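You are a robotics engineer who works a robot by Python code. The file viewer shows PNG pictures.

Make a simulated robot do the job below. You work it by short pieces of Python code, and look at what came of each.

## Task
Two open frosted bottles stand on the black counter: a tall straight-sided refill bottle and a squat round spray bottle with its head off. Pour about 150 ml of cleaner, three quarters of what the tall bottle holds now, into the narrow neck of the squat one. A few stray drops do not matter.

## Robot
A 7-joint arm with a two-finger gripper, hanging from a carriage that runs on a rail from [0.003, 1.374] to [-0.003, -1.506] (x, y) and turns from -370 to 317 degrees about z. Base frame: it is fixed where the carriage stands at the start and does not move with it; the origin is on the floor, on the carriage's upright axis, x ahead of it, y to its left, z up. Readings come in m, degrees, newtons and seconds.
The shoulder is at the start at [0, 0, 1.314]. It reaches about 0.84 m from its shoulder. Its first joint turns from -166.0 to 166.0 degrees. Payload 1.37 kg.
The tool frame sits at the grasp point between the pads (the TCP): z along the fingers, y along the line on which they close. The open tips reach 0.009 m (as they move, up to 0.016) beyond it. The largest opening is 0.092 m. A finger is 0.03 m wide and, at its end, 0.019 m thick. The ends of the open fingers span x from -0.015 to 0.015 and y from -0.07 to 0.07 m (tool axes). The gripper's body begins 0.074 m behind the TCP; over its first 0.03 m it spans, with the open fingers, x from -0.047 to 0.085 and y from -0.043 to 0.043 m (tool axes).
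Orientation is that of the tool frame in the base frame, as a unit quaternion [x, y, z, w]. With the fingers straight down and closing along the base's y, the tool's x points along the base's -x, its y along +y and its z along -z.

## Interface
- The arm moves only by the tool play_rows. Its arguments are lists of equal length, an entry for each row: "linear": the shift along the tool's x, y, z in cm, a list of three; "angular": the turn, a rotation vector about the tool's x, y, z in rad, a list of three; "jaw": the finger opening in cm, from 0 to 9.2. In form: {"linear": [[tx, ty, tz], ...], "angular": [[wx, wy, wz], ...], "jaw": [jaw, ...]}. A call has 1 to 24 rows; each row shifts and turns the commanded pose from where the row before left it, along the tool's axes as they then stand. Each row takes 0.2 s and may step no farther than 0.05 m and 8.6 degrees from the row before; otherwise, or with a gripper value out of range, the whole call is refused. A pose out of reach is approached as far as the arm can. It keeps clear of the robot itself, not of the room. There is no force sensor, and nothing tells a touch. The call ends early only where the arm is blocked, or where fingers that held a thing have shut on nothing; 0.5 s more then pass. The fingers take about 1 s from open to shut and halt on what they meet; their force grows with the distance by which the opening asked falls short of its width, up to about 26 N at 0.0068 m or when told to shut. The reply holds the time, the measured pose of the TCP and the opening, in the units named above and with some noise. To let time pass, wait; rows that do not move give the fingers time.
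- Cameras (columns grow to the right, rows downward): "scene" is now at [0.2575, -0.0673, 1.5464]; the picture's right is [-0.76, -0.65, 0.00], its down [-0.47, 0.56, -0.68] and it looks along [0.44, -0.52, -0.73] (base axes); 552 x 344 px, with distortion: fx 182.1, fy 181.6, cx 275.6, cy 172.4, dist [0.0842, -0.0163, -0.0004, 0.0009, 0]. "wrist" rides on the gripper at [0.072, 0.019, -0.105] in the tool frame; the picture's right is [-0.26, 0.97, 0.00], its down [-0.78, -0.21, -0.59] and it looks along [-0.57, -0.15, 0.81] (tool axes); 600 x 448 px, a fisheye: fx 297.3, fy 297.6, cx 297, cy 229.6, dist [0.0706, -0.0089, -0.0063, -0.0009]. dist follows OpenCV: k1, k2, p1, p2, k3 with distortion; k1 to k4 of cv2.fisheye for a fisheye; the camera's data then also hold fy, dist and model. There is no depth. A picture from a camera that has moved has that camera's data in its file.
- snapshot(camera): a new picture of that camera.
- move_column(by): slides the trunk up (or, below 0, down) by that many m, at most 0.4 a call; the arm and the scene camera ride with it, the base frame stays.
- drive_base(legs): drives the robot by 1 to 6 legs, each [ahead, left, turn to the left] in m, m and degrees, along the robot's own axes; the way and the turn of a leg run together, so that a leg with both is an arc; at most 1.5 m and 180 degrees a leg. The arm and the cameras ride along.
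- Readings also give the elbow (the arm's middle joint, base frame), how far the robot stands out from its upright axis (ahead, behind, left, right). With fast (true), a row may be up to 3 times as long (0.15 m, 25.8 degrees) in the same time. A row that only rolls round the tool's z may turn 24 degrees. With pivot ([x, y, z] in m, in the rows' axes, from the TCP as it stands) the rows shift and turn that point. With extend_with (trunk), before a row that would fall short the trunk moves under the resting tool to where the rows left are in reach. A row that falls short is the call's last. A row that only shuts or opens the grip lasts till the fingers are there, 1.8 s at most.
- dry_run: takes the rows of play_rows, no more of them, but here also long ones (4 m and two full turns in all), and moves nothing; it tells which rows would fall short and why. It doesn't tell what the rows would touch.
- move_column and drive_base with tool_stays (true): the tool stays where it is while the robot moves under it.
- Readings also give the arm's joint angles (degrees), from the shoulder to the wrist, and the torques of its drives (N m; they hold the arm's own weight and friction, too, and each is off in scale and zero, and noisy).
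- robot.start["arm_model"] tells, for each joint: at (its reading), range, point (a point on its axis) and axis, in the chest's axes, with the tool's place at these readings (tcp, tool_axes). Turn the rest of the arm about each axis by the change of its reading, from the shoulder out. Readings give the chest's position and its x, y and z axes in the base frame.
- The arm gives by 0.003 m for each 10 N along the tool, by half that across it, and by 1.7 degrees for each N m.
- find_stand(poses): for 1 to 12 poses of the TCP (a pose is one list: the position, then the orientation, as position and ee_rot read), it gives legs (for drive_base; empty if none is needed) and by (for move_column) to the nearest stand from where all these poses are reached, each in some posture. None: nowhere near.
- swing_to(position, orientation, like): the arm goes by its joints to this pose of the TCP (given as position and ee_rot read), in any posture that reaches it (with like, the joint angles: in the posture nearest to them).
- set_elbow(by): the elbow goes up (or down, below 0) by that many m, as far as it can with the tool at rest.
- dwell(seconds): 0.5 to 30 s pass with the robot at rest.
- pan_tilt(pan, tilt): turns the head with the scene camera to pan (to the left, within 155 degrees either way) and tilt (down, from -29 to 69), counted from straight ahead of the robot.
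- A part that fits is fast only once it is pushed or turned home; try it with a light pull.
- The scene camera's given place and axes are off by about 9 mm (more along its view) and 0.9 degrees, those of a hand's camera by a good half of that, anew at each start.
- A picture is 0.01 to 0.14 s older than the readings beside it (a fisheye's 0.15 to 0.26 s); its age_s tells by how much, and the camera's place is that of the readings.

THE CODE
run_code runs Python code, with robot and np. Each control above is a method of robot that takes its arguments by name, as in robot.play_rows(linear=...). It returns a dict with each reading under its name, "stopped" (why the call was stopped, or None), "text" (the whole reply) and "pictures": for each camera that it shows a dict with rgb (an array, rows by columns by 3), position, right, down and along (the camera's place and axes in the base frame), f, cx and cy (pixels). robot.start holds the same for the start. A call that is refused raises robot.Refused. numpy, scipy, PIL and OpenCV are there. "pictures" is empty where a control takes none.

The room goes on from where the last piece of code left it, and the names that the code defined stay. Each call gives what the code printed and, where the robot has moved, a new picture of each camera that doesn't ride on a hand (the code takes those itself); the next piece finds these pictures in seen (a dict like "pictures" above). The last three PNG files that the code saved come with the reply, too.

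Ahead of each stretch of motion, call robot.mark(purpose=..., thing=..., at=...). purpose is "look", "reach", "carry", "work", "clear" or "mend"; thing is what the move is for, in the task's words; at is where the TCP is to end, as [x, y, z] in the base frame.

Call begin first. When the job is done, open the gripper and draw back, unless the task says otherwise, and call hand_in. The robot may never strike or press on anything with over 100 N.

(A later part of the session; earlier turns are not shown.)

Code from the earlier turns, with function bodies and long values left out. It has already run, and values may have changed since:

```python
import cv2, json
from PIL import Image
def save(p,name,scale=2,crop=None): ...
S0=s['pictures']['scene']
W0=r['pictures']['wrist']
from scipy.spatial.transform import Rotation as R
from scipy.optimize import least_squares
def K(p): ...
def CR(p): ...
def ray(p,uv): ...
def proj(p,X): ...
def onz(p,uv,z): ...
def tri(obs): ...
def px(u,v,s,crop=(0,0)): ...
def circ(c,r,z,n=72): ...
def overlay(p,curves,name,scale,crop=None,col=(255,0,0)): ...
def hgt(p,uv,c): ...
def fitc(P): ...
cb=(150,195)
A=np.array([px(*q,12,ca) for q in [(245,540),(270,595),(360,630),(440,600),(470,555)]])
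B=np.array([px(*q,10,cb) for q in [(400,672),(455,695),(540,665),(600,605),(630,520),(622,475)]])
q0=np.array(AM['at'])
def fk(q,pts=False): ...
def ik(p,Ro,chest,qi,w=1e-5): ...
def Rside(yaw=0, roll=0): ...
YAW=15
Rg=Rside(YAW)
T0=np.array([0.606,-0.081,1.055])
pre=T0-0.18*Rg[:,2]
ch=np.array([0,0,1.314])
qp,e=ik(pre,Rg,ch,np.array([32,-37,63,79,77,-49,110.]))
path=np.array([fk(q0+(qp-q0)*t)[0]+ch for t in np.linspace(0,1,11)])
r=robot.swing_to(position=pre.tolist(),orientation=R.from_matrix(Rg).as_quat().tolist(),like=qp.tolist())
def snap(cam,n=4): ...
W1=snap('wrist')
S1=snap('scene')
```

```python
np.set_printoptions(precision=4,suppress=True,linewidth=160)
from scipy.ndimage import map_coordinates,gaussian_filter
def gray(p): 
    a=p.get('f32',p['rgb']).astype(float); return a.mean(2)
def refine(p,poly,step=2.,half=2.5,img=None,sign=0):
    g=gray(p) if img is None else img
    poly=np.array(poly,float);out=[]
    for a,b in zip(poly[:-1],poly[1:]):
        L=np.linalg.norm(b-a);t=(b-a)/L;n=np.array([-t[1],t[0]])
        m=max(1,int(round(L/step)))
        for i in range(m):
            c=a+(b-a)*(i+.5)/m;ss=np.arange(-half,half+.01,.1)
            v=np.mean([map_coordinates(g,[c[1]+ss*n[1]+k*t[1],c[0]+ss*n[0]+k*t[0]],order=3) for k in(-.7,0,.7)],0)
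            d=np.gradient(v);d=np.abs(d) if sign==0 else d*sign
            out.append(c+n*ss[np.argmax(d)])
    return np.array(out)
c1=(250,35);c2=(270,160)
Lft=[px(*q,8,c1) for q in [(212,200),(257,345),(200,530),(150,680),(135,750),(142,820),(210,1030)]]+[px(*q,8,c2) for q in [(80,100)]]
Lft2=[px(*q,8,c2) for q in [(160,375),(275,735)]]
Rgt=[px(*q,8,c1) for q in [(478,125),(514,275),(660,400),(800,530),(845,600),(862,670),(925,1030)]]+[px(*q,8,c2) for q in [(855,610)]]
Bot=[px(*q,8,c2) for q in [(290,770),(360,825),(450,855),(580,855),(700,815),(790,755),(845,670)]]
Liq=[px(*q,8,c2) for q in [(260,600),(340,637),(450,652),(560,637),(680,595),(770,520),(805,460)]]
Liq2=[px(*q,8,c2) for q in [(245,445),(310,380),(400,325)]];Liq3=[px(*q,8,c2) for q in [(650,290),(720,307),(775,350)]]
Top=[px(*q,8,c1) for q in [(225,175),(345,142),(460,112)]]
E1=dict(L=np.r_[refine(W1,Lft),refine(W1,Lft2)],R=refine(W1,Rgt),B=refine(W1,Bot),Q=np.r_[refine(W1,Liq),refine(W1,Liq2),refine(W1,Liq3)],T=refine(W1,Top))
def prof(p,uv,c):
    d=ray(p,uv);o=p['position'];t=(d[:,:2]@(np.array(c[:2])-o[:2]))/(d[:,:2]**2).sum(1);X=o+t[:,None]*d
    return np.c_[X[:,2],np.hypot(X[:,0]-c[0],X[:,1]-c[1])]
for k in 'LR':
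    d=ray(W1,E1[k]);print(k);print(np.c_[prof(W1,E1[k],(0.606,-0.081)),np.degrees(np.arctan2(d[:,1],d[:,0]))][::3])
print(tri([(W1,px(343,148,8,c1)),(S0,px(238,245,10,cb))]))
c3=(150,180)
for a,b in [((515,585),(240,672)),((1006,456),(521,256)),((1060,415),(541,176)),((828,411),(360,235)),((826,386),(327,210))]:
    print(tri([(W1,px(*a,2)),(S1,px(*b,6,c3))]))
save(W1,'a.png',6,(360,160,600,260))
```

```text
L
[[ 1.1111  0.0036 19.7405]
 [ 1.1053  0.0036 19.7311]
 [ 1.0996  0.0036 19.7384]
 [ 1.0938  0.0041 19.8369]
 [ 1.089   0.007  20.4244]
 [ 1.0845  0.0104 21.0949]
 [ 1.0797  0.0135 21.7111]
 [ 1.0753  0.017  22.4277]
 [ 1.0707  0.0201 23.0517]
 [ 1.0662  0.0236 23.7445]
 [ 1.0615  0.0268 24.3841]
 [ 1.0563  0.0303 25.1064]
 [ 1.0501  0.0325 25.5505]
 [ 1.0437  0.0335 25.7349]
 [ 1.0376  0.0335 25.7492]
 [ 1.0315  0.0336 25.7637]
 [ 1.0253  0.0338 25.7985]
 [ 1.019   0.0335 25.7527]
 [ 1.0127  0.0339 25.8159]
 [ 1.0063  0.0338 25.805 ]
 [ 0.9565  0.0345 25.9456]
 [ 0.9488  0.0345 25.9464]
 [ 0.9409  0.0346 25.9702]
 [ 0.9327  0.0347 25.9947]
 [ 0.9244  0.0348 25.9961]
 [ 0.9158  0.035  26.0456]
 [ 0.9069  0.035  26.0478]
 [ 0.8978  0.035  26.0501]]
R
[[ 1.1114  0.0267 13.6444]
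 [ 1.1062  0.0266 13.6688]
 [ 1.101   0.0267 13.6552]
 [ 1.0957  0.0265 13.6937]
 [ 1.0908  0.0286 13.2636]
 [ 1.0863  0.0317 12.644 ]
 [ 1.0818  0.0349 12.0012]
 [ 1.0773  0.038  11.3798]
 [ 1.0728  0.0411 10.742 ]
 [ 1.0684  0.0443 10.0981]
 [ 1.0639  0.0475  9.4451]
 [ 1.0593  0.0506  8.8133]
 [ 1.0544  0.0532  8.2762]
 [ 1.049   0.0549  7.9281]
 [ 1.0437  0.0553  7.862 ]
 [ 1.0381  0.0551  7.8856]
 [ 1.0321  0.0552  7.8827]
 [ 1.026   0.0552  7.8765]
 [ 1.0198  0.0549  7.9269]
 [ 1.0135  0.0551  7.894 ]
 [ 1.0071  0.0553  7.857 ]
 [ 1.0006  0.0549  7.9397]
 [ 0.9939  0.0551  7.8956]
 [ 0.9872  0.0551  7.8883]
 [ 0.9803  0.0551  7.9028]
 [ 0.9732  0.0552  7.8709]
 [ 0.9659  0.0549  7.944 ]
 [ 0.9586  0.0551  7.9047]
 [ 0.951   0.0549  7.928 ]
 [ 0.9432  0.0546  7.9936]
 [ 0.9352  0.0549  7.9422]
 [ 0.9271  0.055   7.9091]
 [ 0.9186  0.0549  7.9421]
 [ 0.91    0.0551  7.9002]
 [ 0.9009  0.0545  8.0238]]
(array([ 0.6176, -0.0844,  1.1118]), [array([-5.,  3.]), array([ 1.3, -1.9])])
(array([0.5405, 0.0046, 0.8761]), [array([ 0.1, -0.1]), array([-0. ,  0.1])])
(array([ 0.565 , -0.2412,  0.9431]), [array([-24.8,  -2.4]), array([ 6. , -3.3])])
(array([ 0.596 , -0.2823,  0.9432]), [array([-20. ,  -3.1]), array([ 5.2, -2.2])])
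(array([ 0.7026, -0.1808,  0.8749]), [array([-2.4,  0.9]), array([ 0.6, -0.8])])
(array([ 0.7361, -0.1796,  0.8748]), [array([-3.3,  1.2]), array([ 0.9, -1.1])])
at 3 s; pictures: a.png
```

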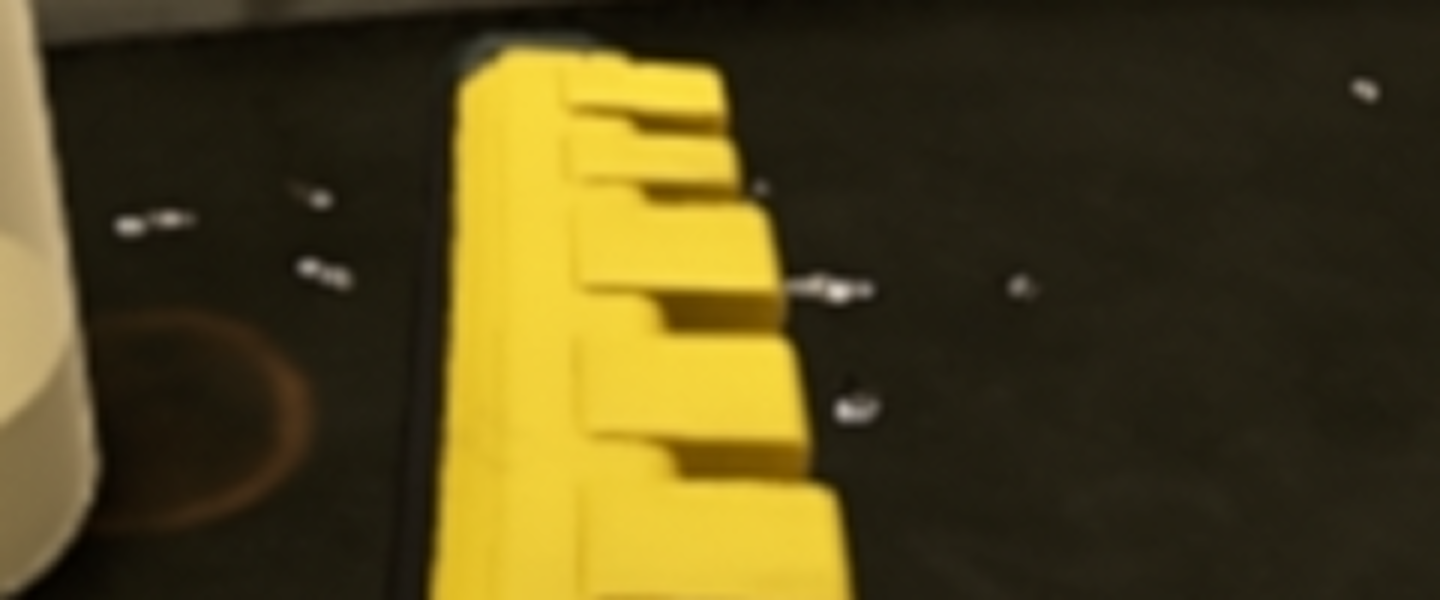

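```python
def ortho(p,z,xr=(0.45,0.85),yr=(0.1,-0.75),res=0.0006):
    xs=np.arange(xr[1],xr[0],-res);ys=np.arange(yr[0],yr[1],-res)
    X,Y=np.meshgrid(xs,ys,indexing='ij');uv=proj(p,np.c_[X.ravel(),Y.ravel(),np.full(X.size,z)]).reshape(*X.shape,2).astype(np.float32)
    return cv2.remap(p['rgb'],uv[...,0],uv[...,1],cv2.INTER_CUBIC)
Image.fromarray(np.r_[ortho(S1,0.875),ortho(W1,0.875)]).save('a.png')
for z in (.875,.9):
    print(fitc(onz(W1,E1['B'],z)),fitc(onz(W1,E1['Q'],z+.035)),fitc(onz(S0,B,z)))
```

```text
(array([ 0.6329, -0.0837,  0.0482]), np.float64(0.0008059894506774051)) (array([ 0.6415, -0.0808,  0.0487]), np.float64(0.0014445744119282733)) (array([ 0.6258, -0.0828,  0.0444]), np.float64(0.0011711666971258514))
(array([ 0.6034, -0.0926,  0.0434]), np.float64(0.0007258712157925673)) (array([ 0.6062, -0.0916,  0.043 ]), np.float64(0.0012777644341112337)) (array([ 0.6121, -0.0822,  0.0427]), np.float64(0.0011275575712358446))
at 3 s; pictures: a.png
```

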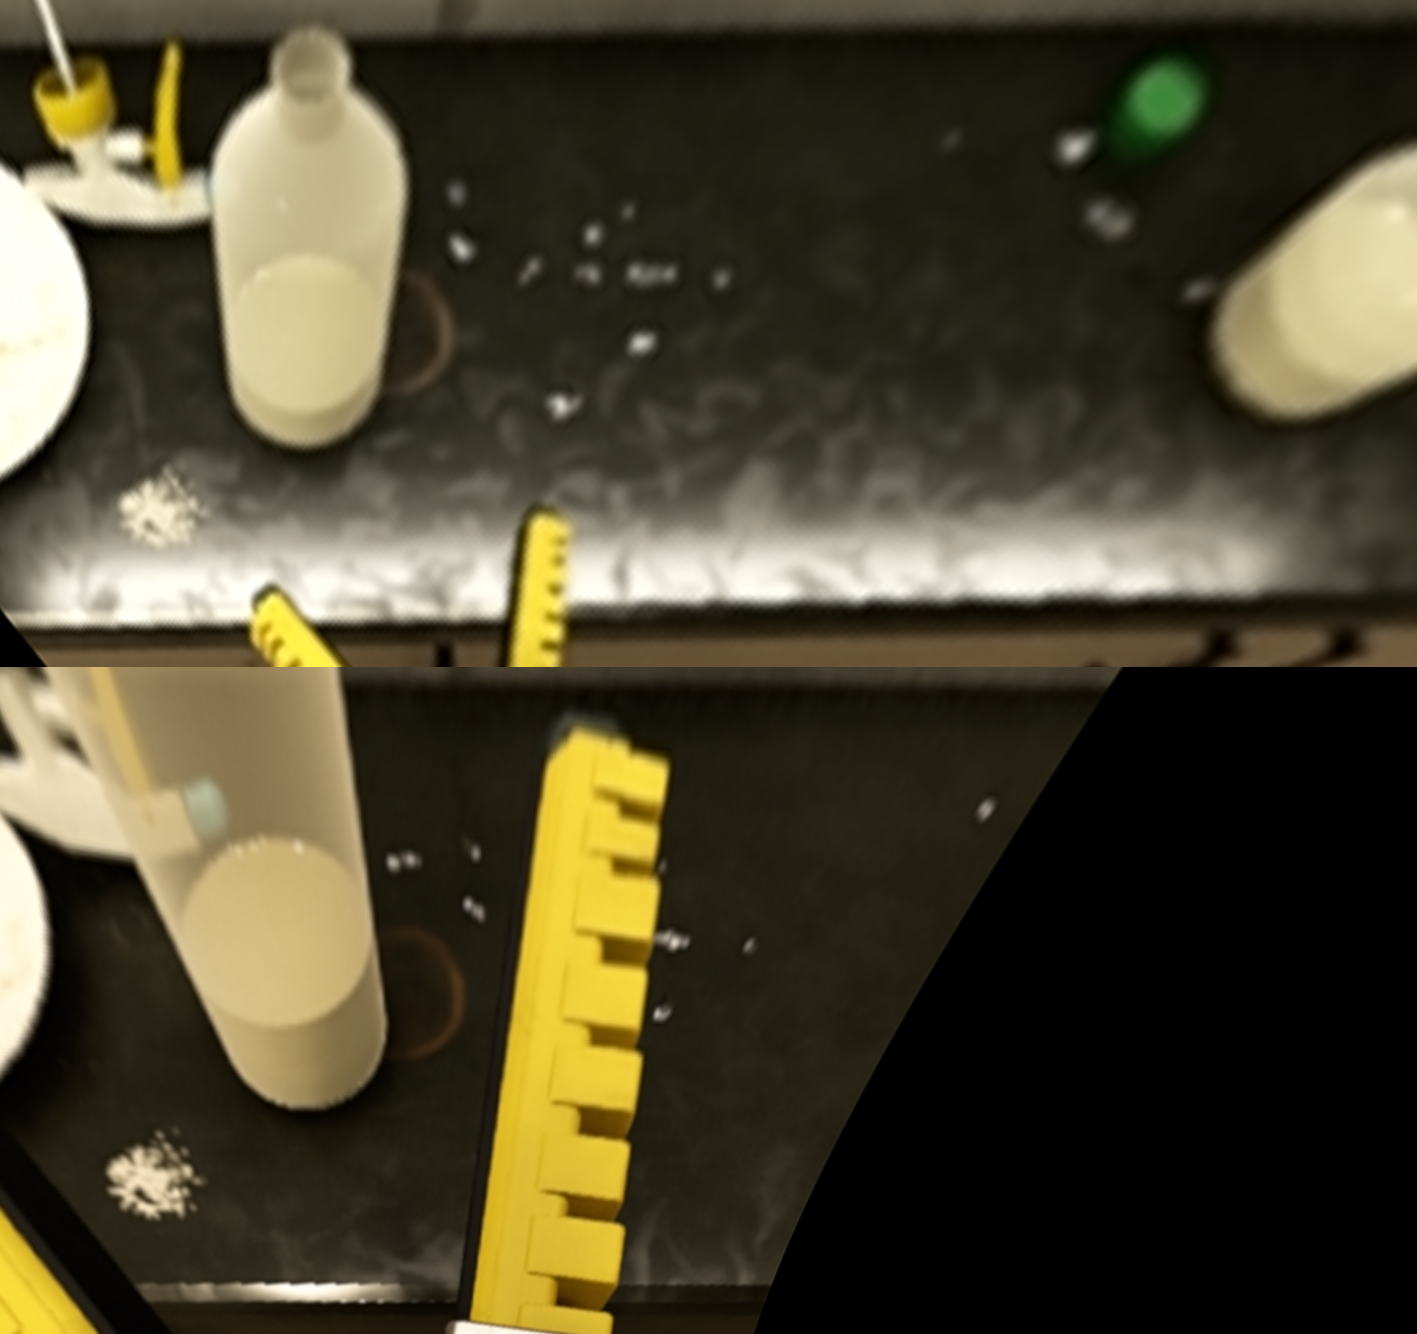

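```python
def o2uv(p,u,v,z=.875,off=0): return proj(p,[0.85-(v-off)*.0006,0.1-u*.0006,z])
def cent(p,uv,rad=3):
    g=gray(p);uv=np.array(uv,float)
    for it in range(3):
        yy,xx=np.mgrid[:g.shape[0],:g.shape[1]];d=np.hypot(xx-uv[0],yy-uv[1]);m=d<=rad
        bg=np.median(g[(d>rad)&(d<rad+2)]);w=np.clip(g[m]-bg-5,0,None)
        uv=np.array([(xx[m]*w).sum(),(yy[m]*w).sum()])/w.sum()
    return uv
pairs=[((160,512),(151,1179),9,24),((456,192),(473,850),2.5,4),((460,247),(474,908),3,6),((641,342),(661,1013),3,5),((721,278),(749,945),2,4),((951,140),(986,808),2,4),((415,333),(422,994),0,0)]
FE=[]
for a,b,ra,rb in pairs[:-1]:
    ua=cent(S1,o2uv(S1,*a),ra);ub=cent(W1,o2uv(W1,*b,off=667),rb);FE.append(dict(obs=[(S1,ua),(W1,ub)],plane=0.001,sig=.5));print(ua,ub,tri(FE[-1]['obs']))
FE.append(dict(obs=[(S0,px(1053,368,3)),(W0,px(38,768,2))],plane=.003,sig=1.))
FE.append(dict(obs=[(S0,px(953,353,3)),(W0,px(155,838,2))],plane=.003,sig=1.))
FE.append(dict(obs=[(S1,cent(S1,px(991,470,3),2)),(W0,cent(W0,px(156,763,2),2.5))],plane=.001,sig=.5))
FE.append(dict(obs=[(S0,px(745,952,3)),(W0,px(733,263,2))],plane=None,sig=1.))
FE.append(dict(obs=[(S0,px(233,668,3)),(W1,px(478,147,2))],plane=None,sig=.7))
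FE.append(dict(obs=[(S0,px(238,245,10,cb)),(W1,px(343,152,8,c1))],plane=None,sig=.6))
# finger tips (top face, inner yellow corner) and finger roots
FE.append(dict(obs=[(S1,px(578,331,6,c3)),(W1,px(880,342,2))],plane=None,sig=1.5))
FE.append(dict(obs=[(S1,px(410,617,6,c3)),(W1,px(363,466,2))],plane=None,sig=1.5))
FE.append(dict(obs=[(S1,px(688,488,6,c3)),(W1,px(838,735,2))],plane=None,sig=1.5))
FE.append(dict(obs=[(S1,px(636,613,6,c3)),(W1,px(421,783,2))],plane=None,sig=1.5))
def corr(p,cal):
    c=cal[:6] if p['model']=='fisheye' else cal[6:12]
    q=dict(p);M=CR(p);u,_,vt=np.linalg.svd(M);M=u@vt
    q['position']=p['position']+M@c[:3];M2=M@R.from_rotvec(c[3:6]).as_matrix()
    q['right'],q['down'],q['along']=M2.T;return q
SIG=np.r_[.0025,.0025,.004,[np.radians(.3)]*3,.004,.004,.007,[np.radians(.55)]*3]
def res(x):
    cal=x[:12];zc=x[12];cx,cy,rr=x[13:16];X=x[16:].reshape(-1,3);o=[cal/SIG]
    for f,Xi in zip(FE,X):
        for p,uv in f['obs']: o.append((proj(corr(p,cal),Xi)-uv)/f['sig'])
        if f['plane'] is not None:o.append([(Xi[2]-zc-f['plane'])/.001])
    w=corr(W1,cal)
    o.append((prof(w,E1['L'][40::4],(cx,cy))[:,1]-rr)/.0003);o.append((prof(w,E1['R'][45::4],(cx,cy))[:,1]-rr)/.0003)
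    P=onz(w,E1['B'][::4],zc+.001);o.append((np.hypot(P[:,0]-cx,P[:,1]-cy)-rr)/.002)
    o.append((X[11,:2]-[cx,cy])/.0005)
    return np.concatenate(o)
x0=np.r_[np.zeros(12),.897,.607,-.091,.044,np.concatenate([tri(f['obs'])[0] for f in FE])]
f=least_squares(res,x0,x_scale=.001);sd=np.sqrt(np.diag(np.linalg.inv(f.jac.T@f.jac)))
print(f.cost,f.x[:16],sd[:16]);CAL=f.x[:12]
print((f.x[16:].reshape(-1,3)[-4:]-W1['tcp'])@W1['R'])
print((np.r_[f.x[13:15],1.055]-W1['tcp'])@W1['R'])
```

```text
[190.7613 294.1396] [254.3397 292.3526] (array([0.5311, 0.0037, 0.8839]), [array([-0. , -0.9]), array([-1.2,  1.5])])
[204.0387 214.7135] [412.6087 192.6083] (array([ 0.7352, -0.1792,  0.8756]), [array([ 0.9, -1.2]), array([-3.4,  1.3])])
[209.4863 218.8973] [413.641  205.0153] (array([ 0.7019, -0.1804,  0.8757]), [array([ 0.7, -0.9]), array([-2.6,  1. ])])
[239.4976 208.9208] [501.93   227.9014] (array([ 0.6441, -0.2909,  0.8735]), [array([ 1.2, -0.8]), array([-4.6,  0.2])])
[241.8393 196.8753] [529.6485 207.2546] (array([ 0.6776, -0.3382,  0.8799]), [array([ 1.6, -0.8]), array([-5.5, -0.3])])
[250.987  171.1978] [587.1039 174.4897] (array([ 0.7555, -0.4732,  0.8828]), [array([ 1.8, -0.4]), array([-5.2, -1.2])])
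20.209635518724458 [-0.0043 -0.0028  0.0028  0.0083 -0.0028 -0.0091  0.0007 -0.0012  0.0071 -0.0053  0.0095  0.0081  0.904   0.6075 -0.0869  0.0437] [0.002  0.0017 0.0035 0.0032 0.0028 0.0023 0.0032 0.0031 0.0054 0.0038 0.0042 0.0049 0.0043 0.0057 0.0026 0.0006]
[[ 0.0118  0.0605  0.0097]
 [ 0.0109 -0.0591  0.0074]
 [-0.0106  0.0288 -0.0608]
 [ 0.0118 -0.0237 -0.0712]]
[0.0008 0.0059 0.1802]
at 3 s; pictures: none, as the robot has not moved
```

```python
CMD=[pre.copy(),Rg.copy()]
def rows(poses,start=None):
    p,Ro=start or CMD;lin=[];ang=[]
    for a,b in poses:
        lin.append((Ro.T@(a-p)*100).tolist());ang.append(R.from_matrix(Ro.T@b).as_rotvec().tolist());p,Ro=a,b
    return lin,ang
def play(poses,jaw,show=True):
    global last
    lin,ang=rows(poses);j=[jaw]*len(lin) if np.isscalar(jaw) else list(jaw)
    last=robot.play_rows(linear=lin,angular=ang,jaw=j)
    CMD[0],CMD[1]=poses[-1][0].copy(),poses[-1][1].copy()
    if show or last['stopped']: print(last['text']);print('err',np.array(last['position'])-CMD[0],np.degrees((R.from_quat(last['ee_rot'])*R.from_matrix(CMD[1]).inv()).as_rotvec()),list(last['pictures']))
    return last
def line(p,Ro,n,ease=True):
    a,b=CMD;rv=R.from_matrix(b.T@Ro).as_rotvec();out=[]
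    for i in range(1,n+1):
        t=i/n;t=t*t*(3-2*t) if ease else t
        out.append((a+(np.array(p)-a)*t,b@R.from_rotvec(rv*t).as_matrix()))
    return out
TB=np.array([0.6075,-0.0869,1.026])
p1=TB-0.078*Rg[:,2]
robot.mark(purpose='reach',thing='tall refill bottle',at=(TB-0.008*Rg[:,2]).tolist())
r=play(line(p1,Rg,6),9.2)
```

```text
time: 4.8
position: [0.531, -0.1065, 1.0259]
ee_rot: [0.702, 0.093, 0.7, -0.093]
width: 0.0914
joint angles: [26.8, -30.2, 77.2, 47.3, 85.1, -42.2, 96.6]
joint torques: [-0.01, 8.6, 13.67, 8.04, 0.67, 0.28, 0.07]
elbow: [0.0518, -0.0266, 1.0983]
joints allow a turn about the tool's z of: [90.0, -290.0]
trunk travel left (down, up): [-0.353, 0.307]
robot x, y, heading: [-0.0025, 0.0036, -0.0]
stands out: [0.558, 0.153, 0.11, 0.212]
chest position: [-0.0, 0.0005, 1.3141]
chest axes: [[1.0, 0.0, 0.0001], [0.0, 1.0, 0.0], [-0.0001, 0.0, 1.0]]
head pan, tilt: [-49.5, 46.9]
err [-0.0012  0.0006 -0.0001] [-0.0212  0.1607  0.1143] []
at 5 s; pictures: scene
```

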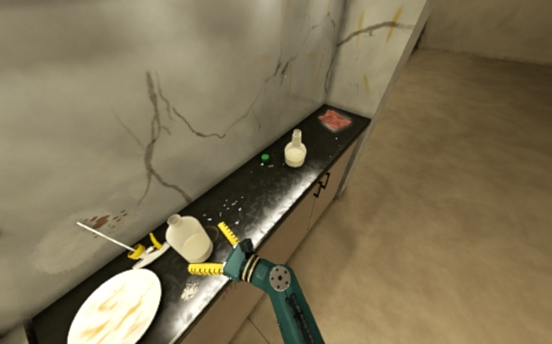

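```python
W2=snap('wrist');S2=snap('scene');W2['tcp']=np.array(r['position']);W2['R']=R.from_quat(r['ee_rot']).as_matrix()
overlay(corr(W2,CAL),[circ(TB,.0437,.904),circ(TB,.0437,1.045),circ(TB,.015,1.115)],'a.png',2)
save(S2,'b.png',6,(150,180,350,330))
```

```text
at 5 s; pictures: a.png, b.png
```

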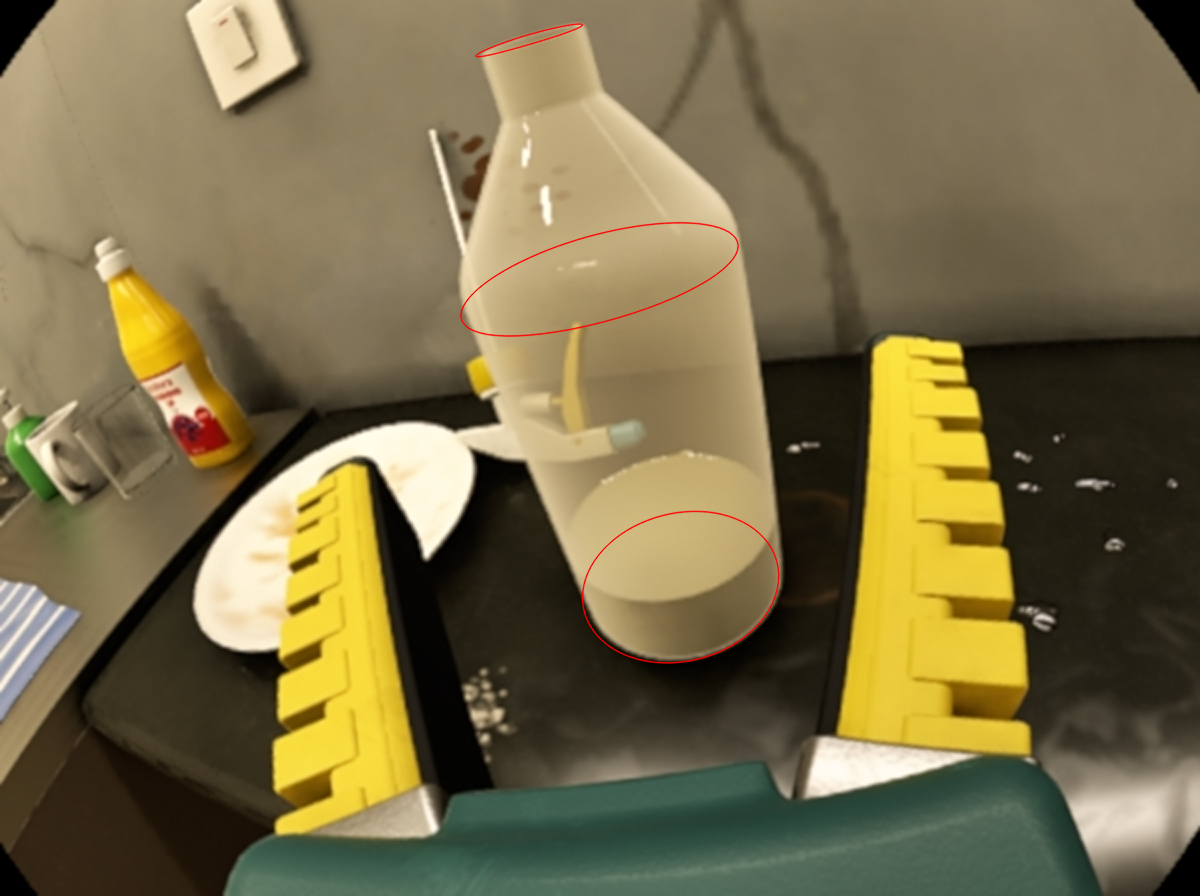

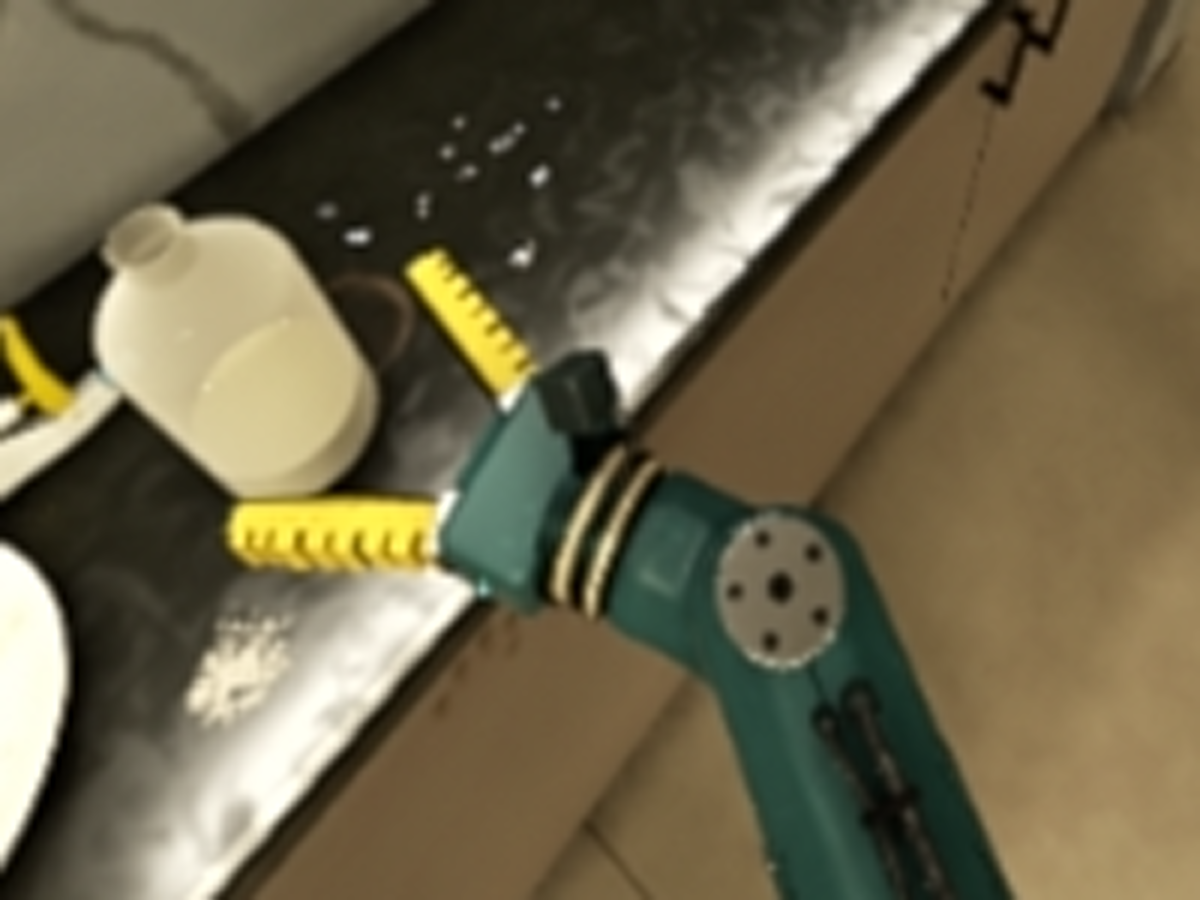

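```python
P2=lambda L:[px(*q,2) for q in L]
E2=dict(L=np.r_[refine(W2,P2([(482,62),(501,120),(482,195)])),refine(W2,P2([(462,270),(460,295),(468,330)])),refine(W2,P2([(528,468),(580,595)]))],
 R=refine(W2,P2([(586,30),(603,88),(660,138),(720,195),(735,222),(741,255),(755,350),(770,460),(783,570)])),
 B=refine(W2,P2([(592,618),(620,645),(665,660),(715,652),(755,625),(778,595)])),
 Q=np.r_[refine(W2,P2([(580,575),(610,596),(655,601),(705,589),(745,565),(770,535)])),refine(W2,P2([(574,512),(598,485)])),refine(W2,P2([(705,456),(735,462),(758,478)]))],
 T=refine(W2,P2([(490,48),(530,33),(575,24)])))
wq=corr(W2,CAL)
for i in (1,2,3,4):
    X=f.x[16:].reshape(-1,3)[i];print(i,proj(wq,X)*2)
FE[3]['obs'].append((W2,cent(W2,px(1114,544,2),6)));FE[4]['obs'].append((W2,cent(W2,px(1172,483,2),4)))
FE[10]['obs'].append((W2,px(433,131,2)))
def sel(p,E,lo,hi):
    z=prof(corr(p,CAL),E,TB)[:,0];return E[(z>lo)&(z<hi)]
SIL=[(p,sel(p,E[k],.915,1.04)[::4],0) for p,E in((W1,E1),(W2,E2)) for k in 'LR']+[(p,sel(p,E[k],1.099,1.112)[::2],1) for p,E in((W1,E1),(W2,E2)) for k in 'LR']
def res(x):
    cal=x[:12];zc=x[12];cx,cy,rr,rn=x[13:17];X=x[17:].reshape(-1,3);o=[cal/SIG]
    for f,Xi in zip(FE,X):
        for p,uv in f['obs']: o.append((proj(corr(p,cal),Xi)-uv)/f['sig'])
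        if f['plane'] is not None:o.append([(Xi[2]-zc-f['plane'])/.001])
    for p,E,k in SIL: o.append((prof(corr(p,cal),E,(cx,cy))[:,1]-(rr,rn)[k])/.0004)
    for p,E in((W1,E1),(W2,E2)):
        P=onz(corr(p,cal),E['B'][::4],zc+.001);o.append((np.hypot(P[:,0]-cx,P[:,1]-cy)-rr)/.001)
    o.append((X[11,:2]-[cx,cy])/.0005)
    return np.concatenate(o)
f2=least_squares(res,np.r_[f.x[:16],.015,f.x[16:]],x_scale=.001,loss='soft_l1',f_scale=2);sd=np.sqrt(np.diag(np.linalg.inv(f2.jac.T@f2.jac)))
print(f2.cost,f2.x[:17],sd[:17]);CAL=f2.x[:12];TB=np.r_[f2.x[13:15],1.026];ZC=f2.x[12]
print((TB-W2['tcp'])@W2['R'])
for p,E in((W1,E1),(W2,E2)):
    w=corr(p,CAL)
    g=least_squares(lambda x:np.linalg.norm(onz(w,E['Q'],x[0])[:,:2]-TB[:2],axis=1)-x[1],[.94,.042]);print('liq',g.x,g.x[0]-ZC,g.fun.std())
    zs=np.arange(1.035,1.116,.004)
    for k in 'LR':
        a=prof(w,E[k],TB);a=a[np.argsort(a[:,0])];print(np.round(np.interp(zs,a[:,0],a[:,1])*1000,1))
print(np.round((zs-ZC)*1000,1))
def totool(p):
    q=dict(p);q['position']=(p['position']-p['tcp'])@p['R']
    for k in('right','down','along'):q[k]=p[k]@p['R']
    return q
wt=totool(corr(W2,CAL));print(wt['position'])
def onx(p,uv,x):
    d=ray(p,uv);o=p['position'];return o+d*((x-o[0])/d[...,0])[...,None]
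print(onx(wt,P2([(364,466),(377,550),(398,660),(421,783),(874,350),(866,470),(853,600),(838,735)]),.015))
print(onx(wt,P2([(422,535),(450,630),(492,785)]),-.015))
save(W2,'a.png',5,(120,200,280,430));save(W2,'b.png',5,(390,155,540,400))
```

```text
1 [869.9783 433.5503]
2 [876.2146 471.0056]
3 [1112.8588  545.7379]
4 [1170.7833  482.57  ]
45.95666378279847 [-0.0088 -0.0033  0.0046  0.0053  0.0063  0.0016  0.0006 -0.0016  0.003  -0.0095  0.0113  0.0178  0.8993  0.6113 -0.0845  0.0441  0.0149] [0.0025 0.0016 0.004  0.0029 0.0011 0.001  0.0034 0.003  0.0044 0.0034 0.0041 0.005  0.0031 0.0034 0.0022 0.0002 0.0001]
[ 0.0003 -0.0003  0.0833]
liq [0.9379 0.0432] 0.038680184860141575 0.0005253513297663784
[44.1 44.  44.  44.  43.8 42.8 41.4 39.2 36.1 33.4 30.5 27.8 24.5 21.9 19.3 16.1 14.7 14.6 14.5 14.5 14.6]
[44.  44.1 44.2 44.1 43.9 43.  41.5 39.3 36.6 33.7 30.9 28.  25.3 22.5 19.6 16.9 15.4 15.4 15.4 15.4 15.6]
liq [0.9363 0.0429] 0.03701748872818422 0.00033296444962050987
[43.7 43.7 43.7 43.7 43.2 41.9 39.7 37.  34.2 31.5 28.8 26.2 23.3 20.3 17.7 15.1 14.9 14.9 15.  15.  15. ]
[43.7 43.9 43.7 43.6 43.2 42.1 40.2 37.5 34.6 31.7 28.9 26.1 23.2 20.4 17.6 14.9 14.7 14.7 14.8 14.7 14.8]
[135.7 139.7 143.7 147.7 151.7 155.7 159.7 163.7 167.7 171.7 175.7 179.7 183.7 187.7 191.7 195.7 199.7 203.7 207.7 211.7 215.7]
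[ 0.0735  0.0126 -0.098 ]
[[ 0.015  -0.0551  0.0026]
 [ 0.015  -0.0422 -0.0266]
 [ 0.015  -0.0314 -0.0512]
 [ 0.015  -0.0238 -0.0699]
 [ 0.015   0.0534  0.0018]
 [ 0.015   0.0385 -0.0318]
 [ 0.015   0.0288 -0.0542]
 [ 0.015   0.0223 -0.0707]]
[[-0.015  -0.0573  0.0125]
 [-0.015  -0.0427 -0.0209]
 [-0.015  -0.0288 -0.0566]]
at 5 s; pictures: a.png, b.png
```

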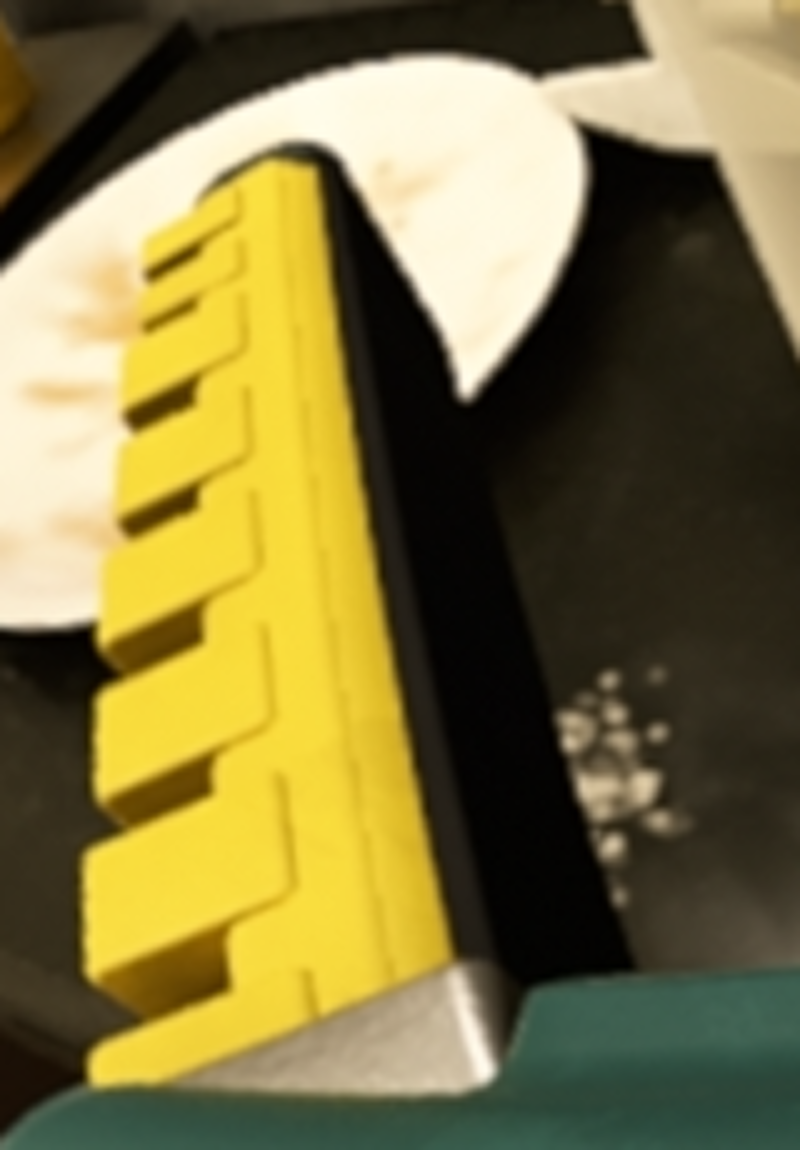

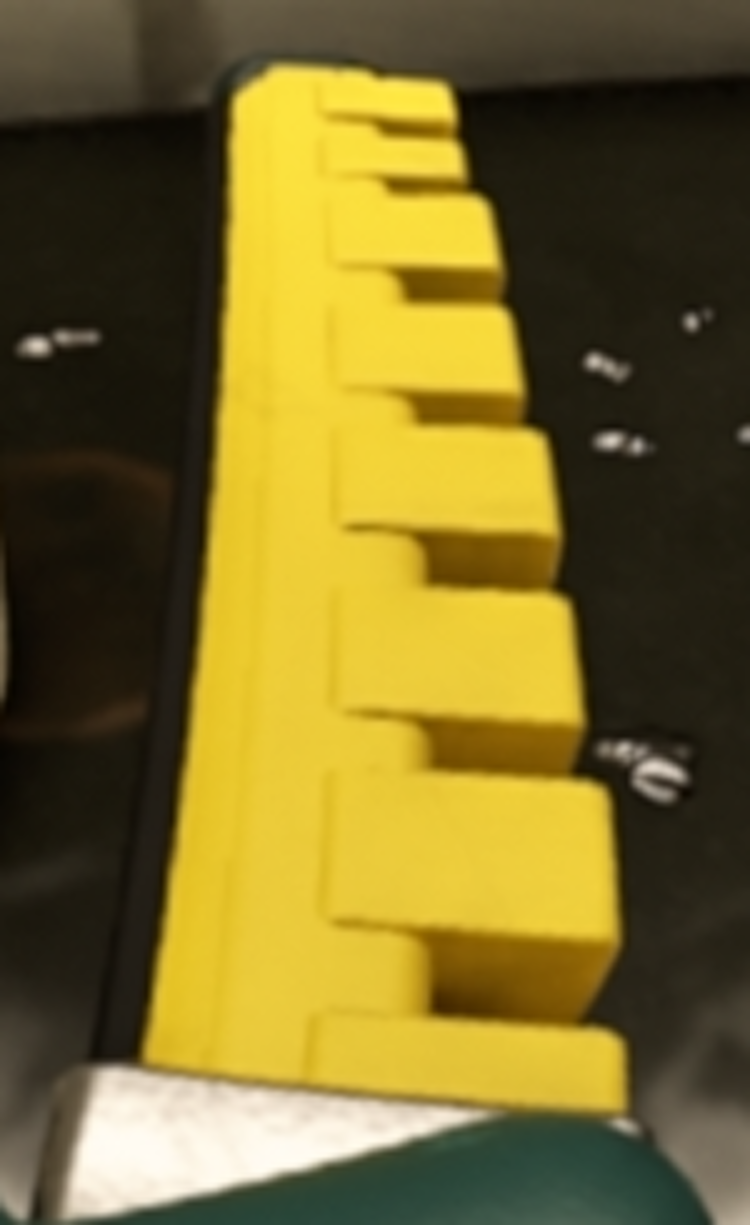

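```python
PG=np.r_[TB[:2],1.030]-0.004*Rg[:,2]+0.0003*Rg[:,1]
robot.mark(purpose='reach',thing='tall refill bottle',at=PG.tolist())
ps=line(PG,Rg,6)
r=play(ps+[ps[-1]]*3,[9.2]*7+[0,0])
def both(r,n=4):
    w=snap('wrist',n);sc=snap('scene',n)
    for p in(w,sc):p['tcp']=np.array(r['position']);p['R']=R.from_quat(r['ee_rot']).as_matrix();p['cmd']=(CMD[0].copy(),CMD[1].copy())
    return w,sc
W3,S3=both(r,2)
overlay(corr(W3,CAL),[circ(TB,.044,ZC),circ(TB,.044,1.049),circ(TB,.015,1.1145),circ(TB,.015,1.096)],'a.png',2)
save(S3,'b.png',6,(130,180,330,330))
```

```text
time: 7.4
position: [0.6073, -0.0866, 1.0315]
ee_rot: [0.703, 0.093, 0.699, -0.096]
width: 0.0821
joint angles: [19.4, -11.0, 68.3, 36.8, 83.8, -34.8, 97.6]
joint torques: [0.03, 12.0, 14.36, 7.81, 0.5, 0.1, -0.03]
elbow: [0.1126, -0.0424, 1.1059]
joints allow a turn about the tool's z of: [90.0, -290.0]
trunk travel left (down, up): [-0.353, 0.307]
robot x, y, heading: [-0.0025, 0.0036, -0.0]
stands out: [0.634, 0.108, 0.094, 0.191]
chest position: [-0.0001, 0.0005, 1.314]
chest axes: [[1.0, 0.0, 0.0], [0.0, 1.0, 0.0], [0.0, 0.0, 1.0]]
head pan, tilt: [-49.5, 46.9]
err [-0.0002 -0.0008  0.0015] [0.1986 0.353  0.3552] []
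at 7 s; pictures: scene, a.png, b.png
```

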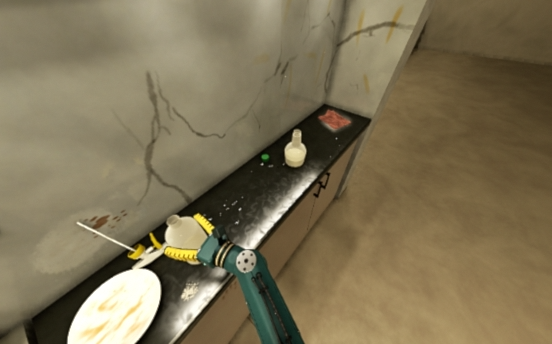

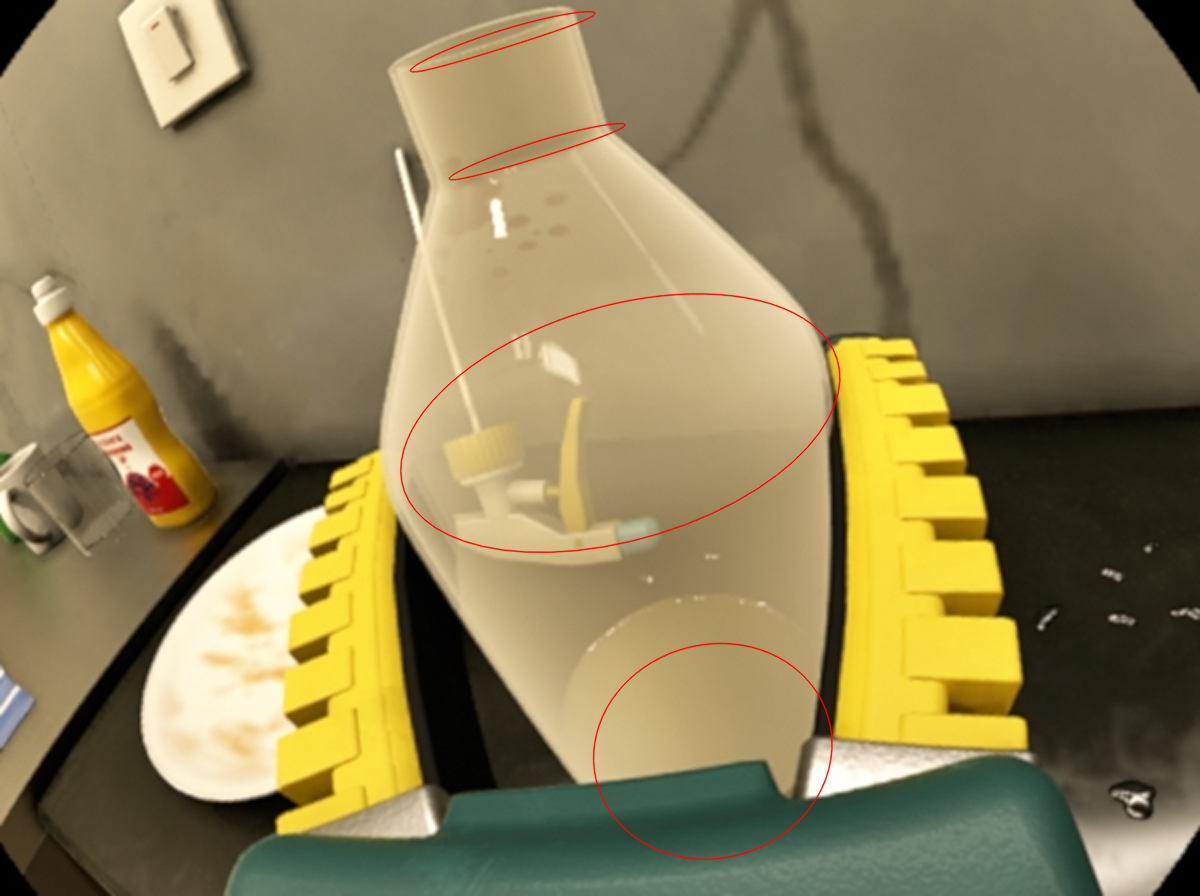

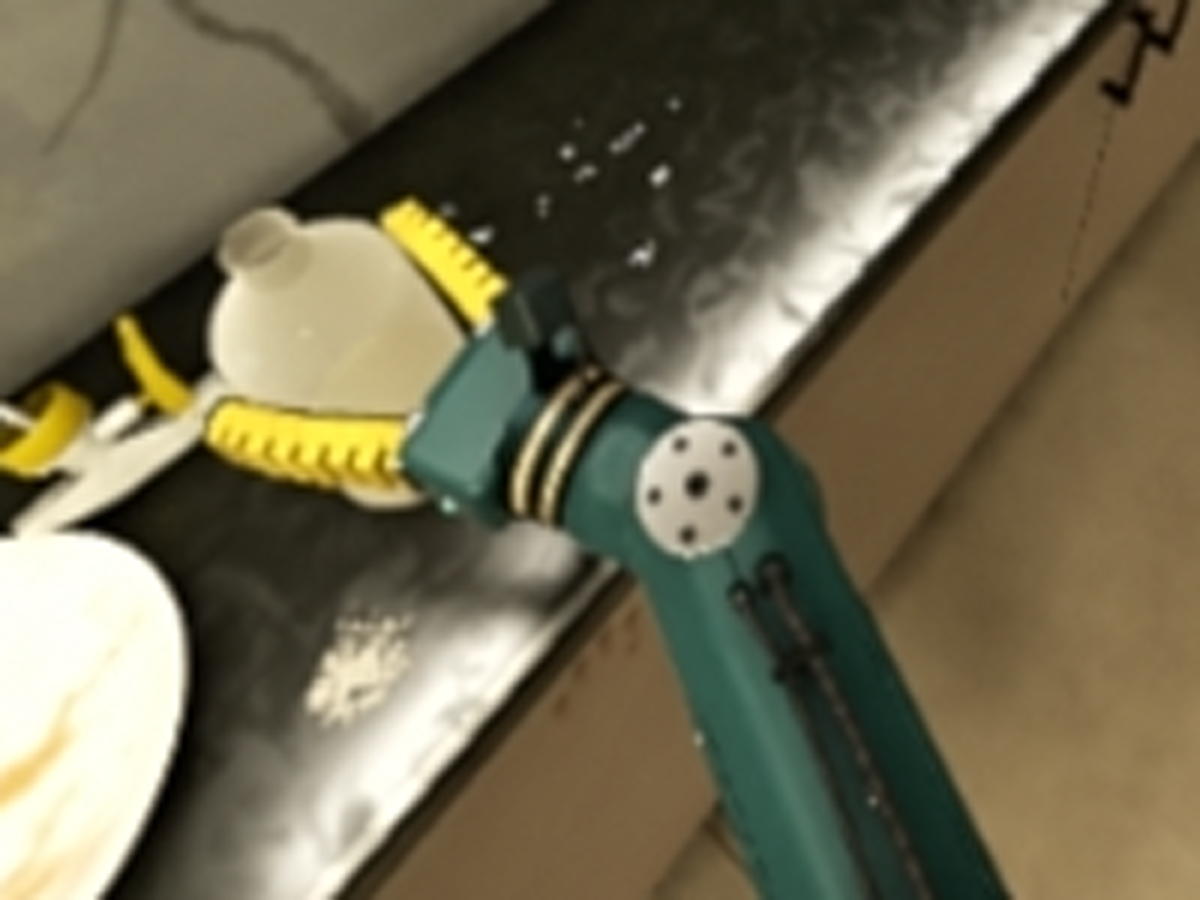

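```python
print(fitc(onz(corr(S0,CAL),A,ZC)))
PC=PG-0.12*Rg[:,2]+[0,0,0.07]
def bez(ctrl,Rend,n):
    ctrl=np.array([CMD[0]]+list(ctrl));b=CMD[1];rv=R.from_matrix(b.T@Rend).as_rotvec();out=[]
    for i in range(1,n+1):
        t=i/n;t=t*t*(3-2*t);c=ctrl.copy()
        while len(c)>1:c=c[:-1]*(1-t)+c[1:]*t
        out.append((c[0],b@R.from_rotvec(rv*t).as_matrix()))
    return out
robot.mark(purpose='carry',thing='tall refill bottle',at=PC.tolist())
r=play(bez([PG+[0,0,.07],PC],Rg,10),0)
W4,S4=both(r,2)
save(W4,'a.png',2)
```

```text
(array([ 0.6169, -0.6529,  0.0474]), np.float64(0.001856493167342696))
time: 9.9
position: [0.4916, -0.1173, 1.0994]
ee_rot: [0.701, 0.094, 0.701, -0.094]
width: 0.0821
joint angles: [30.1, -47.5, 93.7, 56.7, 77.4, -46.6, 107.9]
joint torques: [0.49, 8.72, 15.13, 9.03, 1.13, 0.53, -0.03]
elbow: [0.0194, -0.0114, 1.1261]
joints allow a turn about the tool's z of: [60.0, -300.0]
trunk travel left (down, up): [-0.353, 0.307]
robot x, y, heading: [-0.0025, 0.0036, -0.0]
stands out: [0.518, 0.183, 0.134, 0.225]
chest position: [-0.0002, 0.0005, 1.314]
chest axes: [[1.0, 0.0, -0.0001], [0.0, 1.0, 0.0], [0.0001, 0.0, 1.0]]
head pan, tilt: [-49.5, 46.9]
err [-0.     -0.0004 -0.0006] [0.     0.     0.2749] []
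at 10 s; pictures: scene, a.png
```

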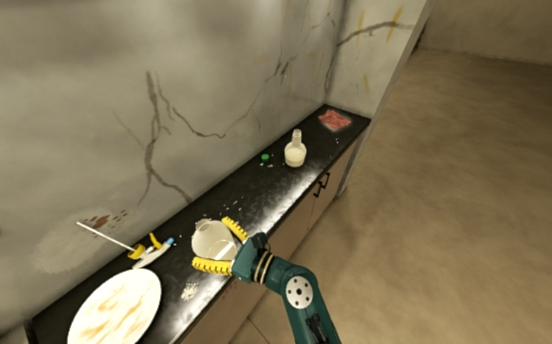

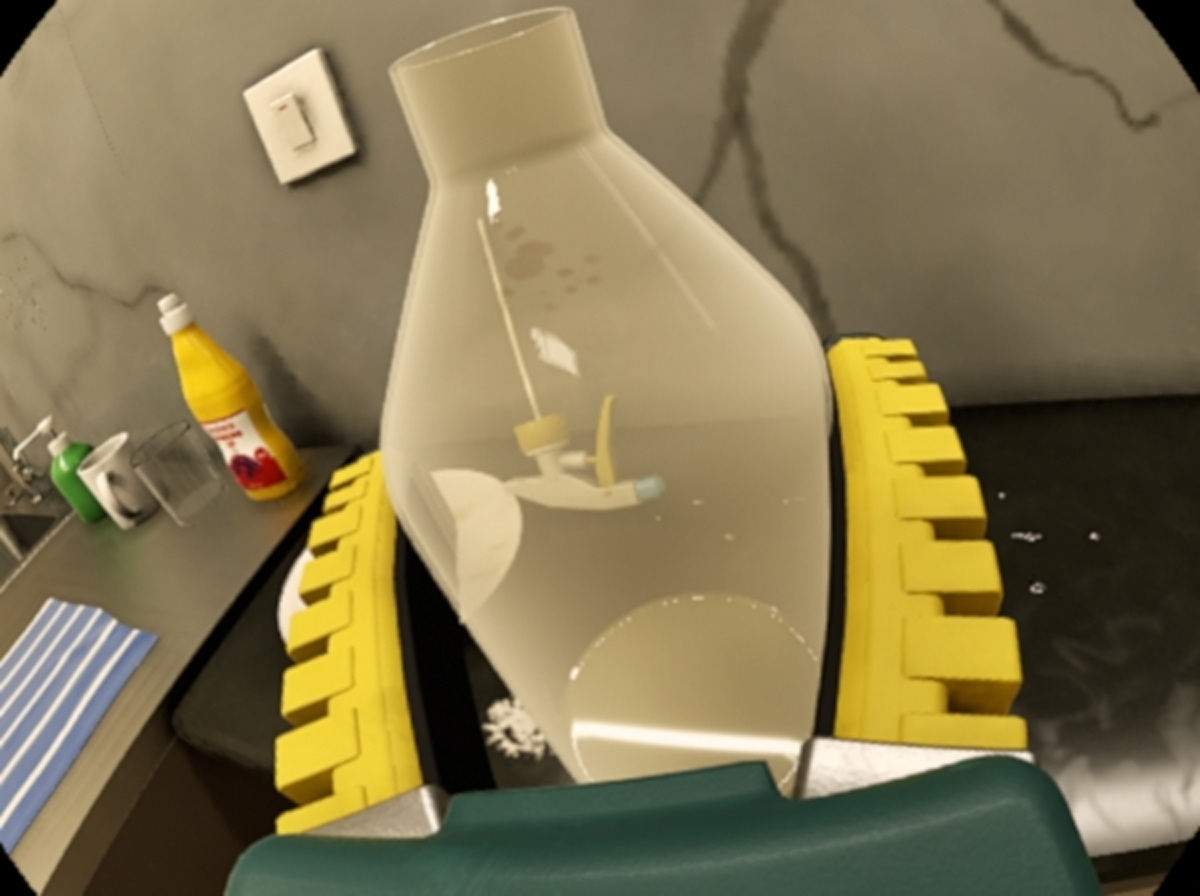

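```python
CH=np.array([0,0.0005,1.314])
robot.mark(purpose='carry',thing='tall refill bottle',at=(PC+[0,-.39,0]).tolist())
r=robot.drive_base(legs=[[0,-0.39,0]]);print(r['text'])
CH2=np.array(r['chest position']);CMD[0]=CMD[0]+CH2-CH
```

```text
time: 12.4
position: [0.4915, -0.4974, 1.0999]
ee_rot: [0.701, 0.094, 0.701, -0.094]
width: 0.0821
joint angles: [30.1, -47.3, 93.6, 56.6, 77.4, -46.5, 108.0]
joint torques: [0.41, 8.73, 15.15, 9.1, 0.98, 0.56, -0.01]
elbow: [0.0206, -0.3914, 1.1259]
trunk travel left (down, up): [-0.353, 0.307]
robot x, y, heading: [0.0034, -0.3827, 0.6]
stands out: [0.518, 0.183, 0.134, 0.225]
chest position: [-0.0011, -0.3839, 1.3144]
chest axes: [[1.0, 0.0046, -0.0001], [-0.0046, 1.0, -0.0001], [0.0001, 0.0001, 1.0]]
head pan, tilt: [-49.5, 46.9]
at 12 s; pictures: scene
```

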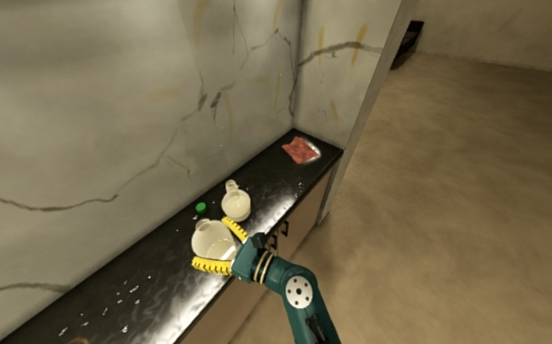

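```python
W5,S5=both(r,4)
save(W5,'a.png',2);save(S5,'b.png',3)
```

```text
at 12 s; pictures: a.png, b.png
```

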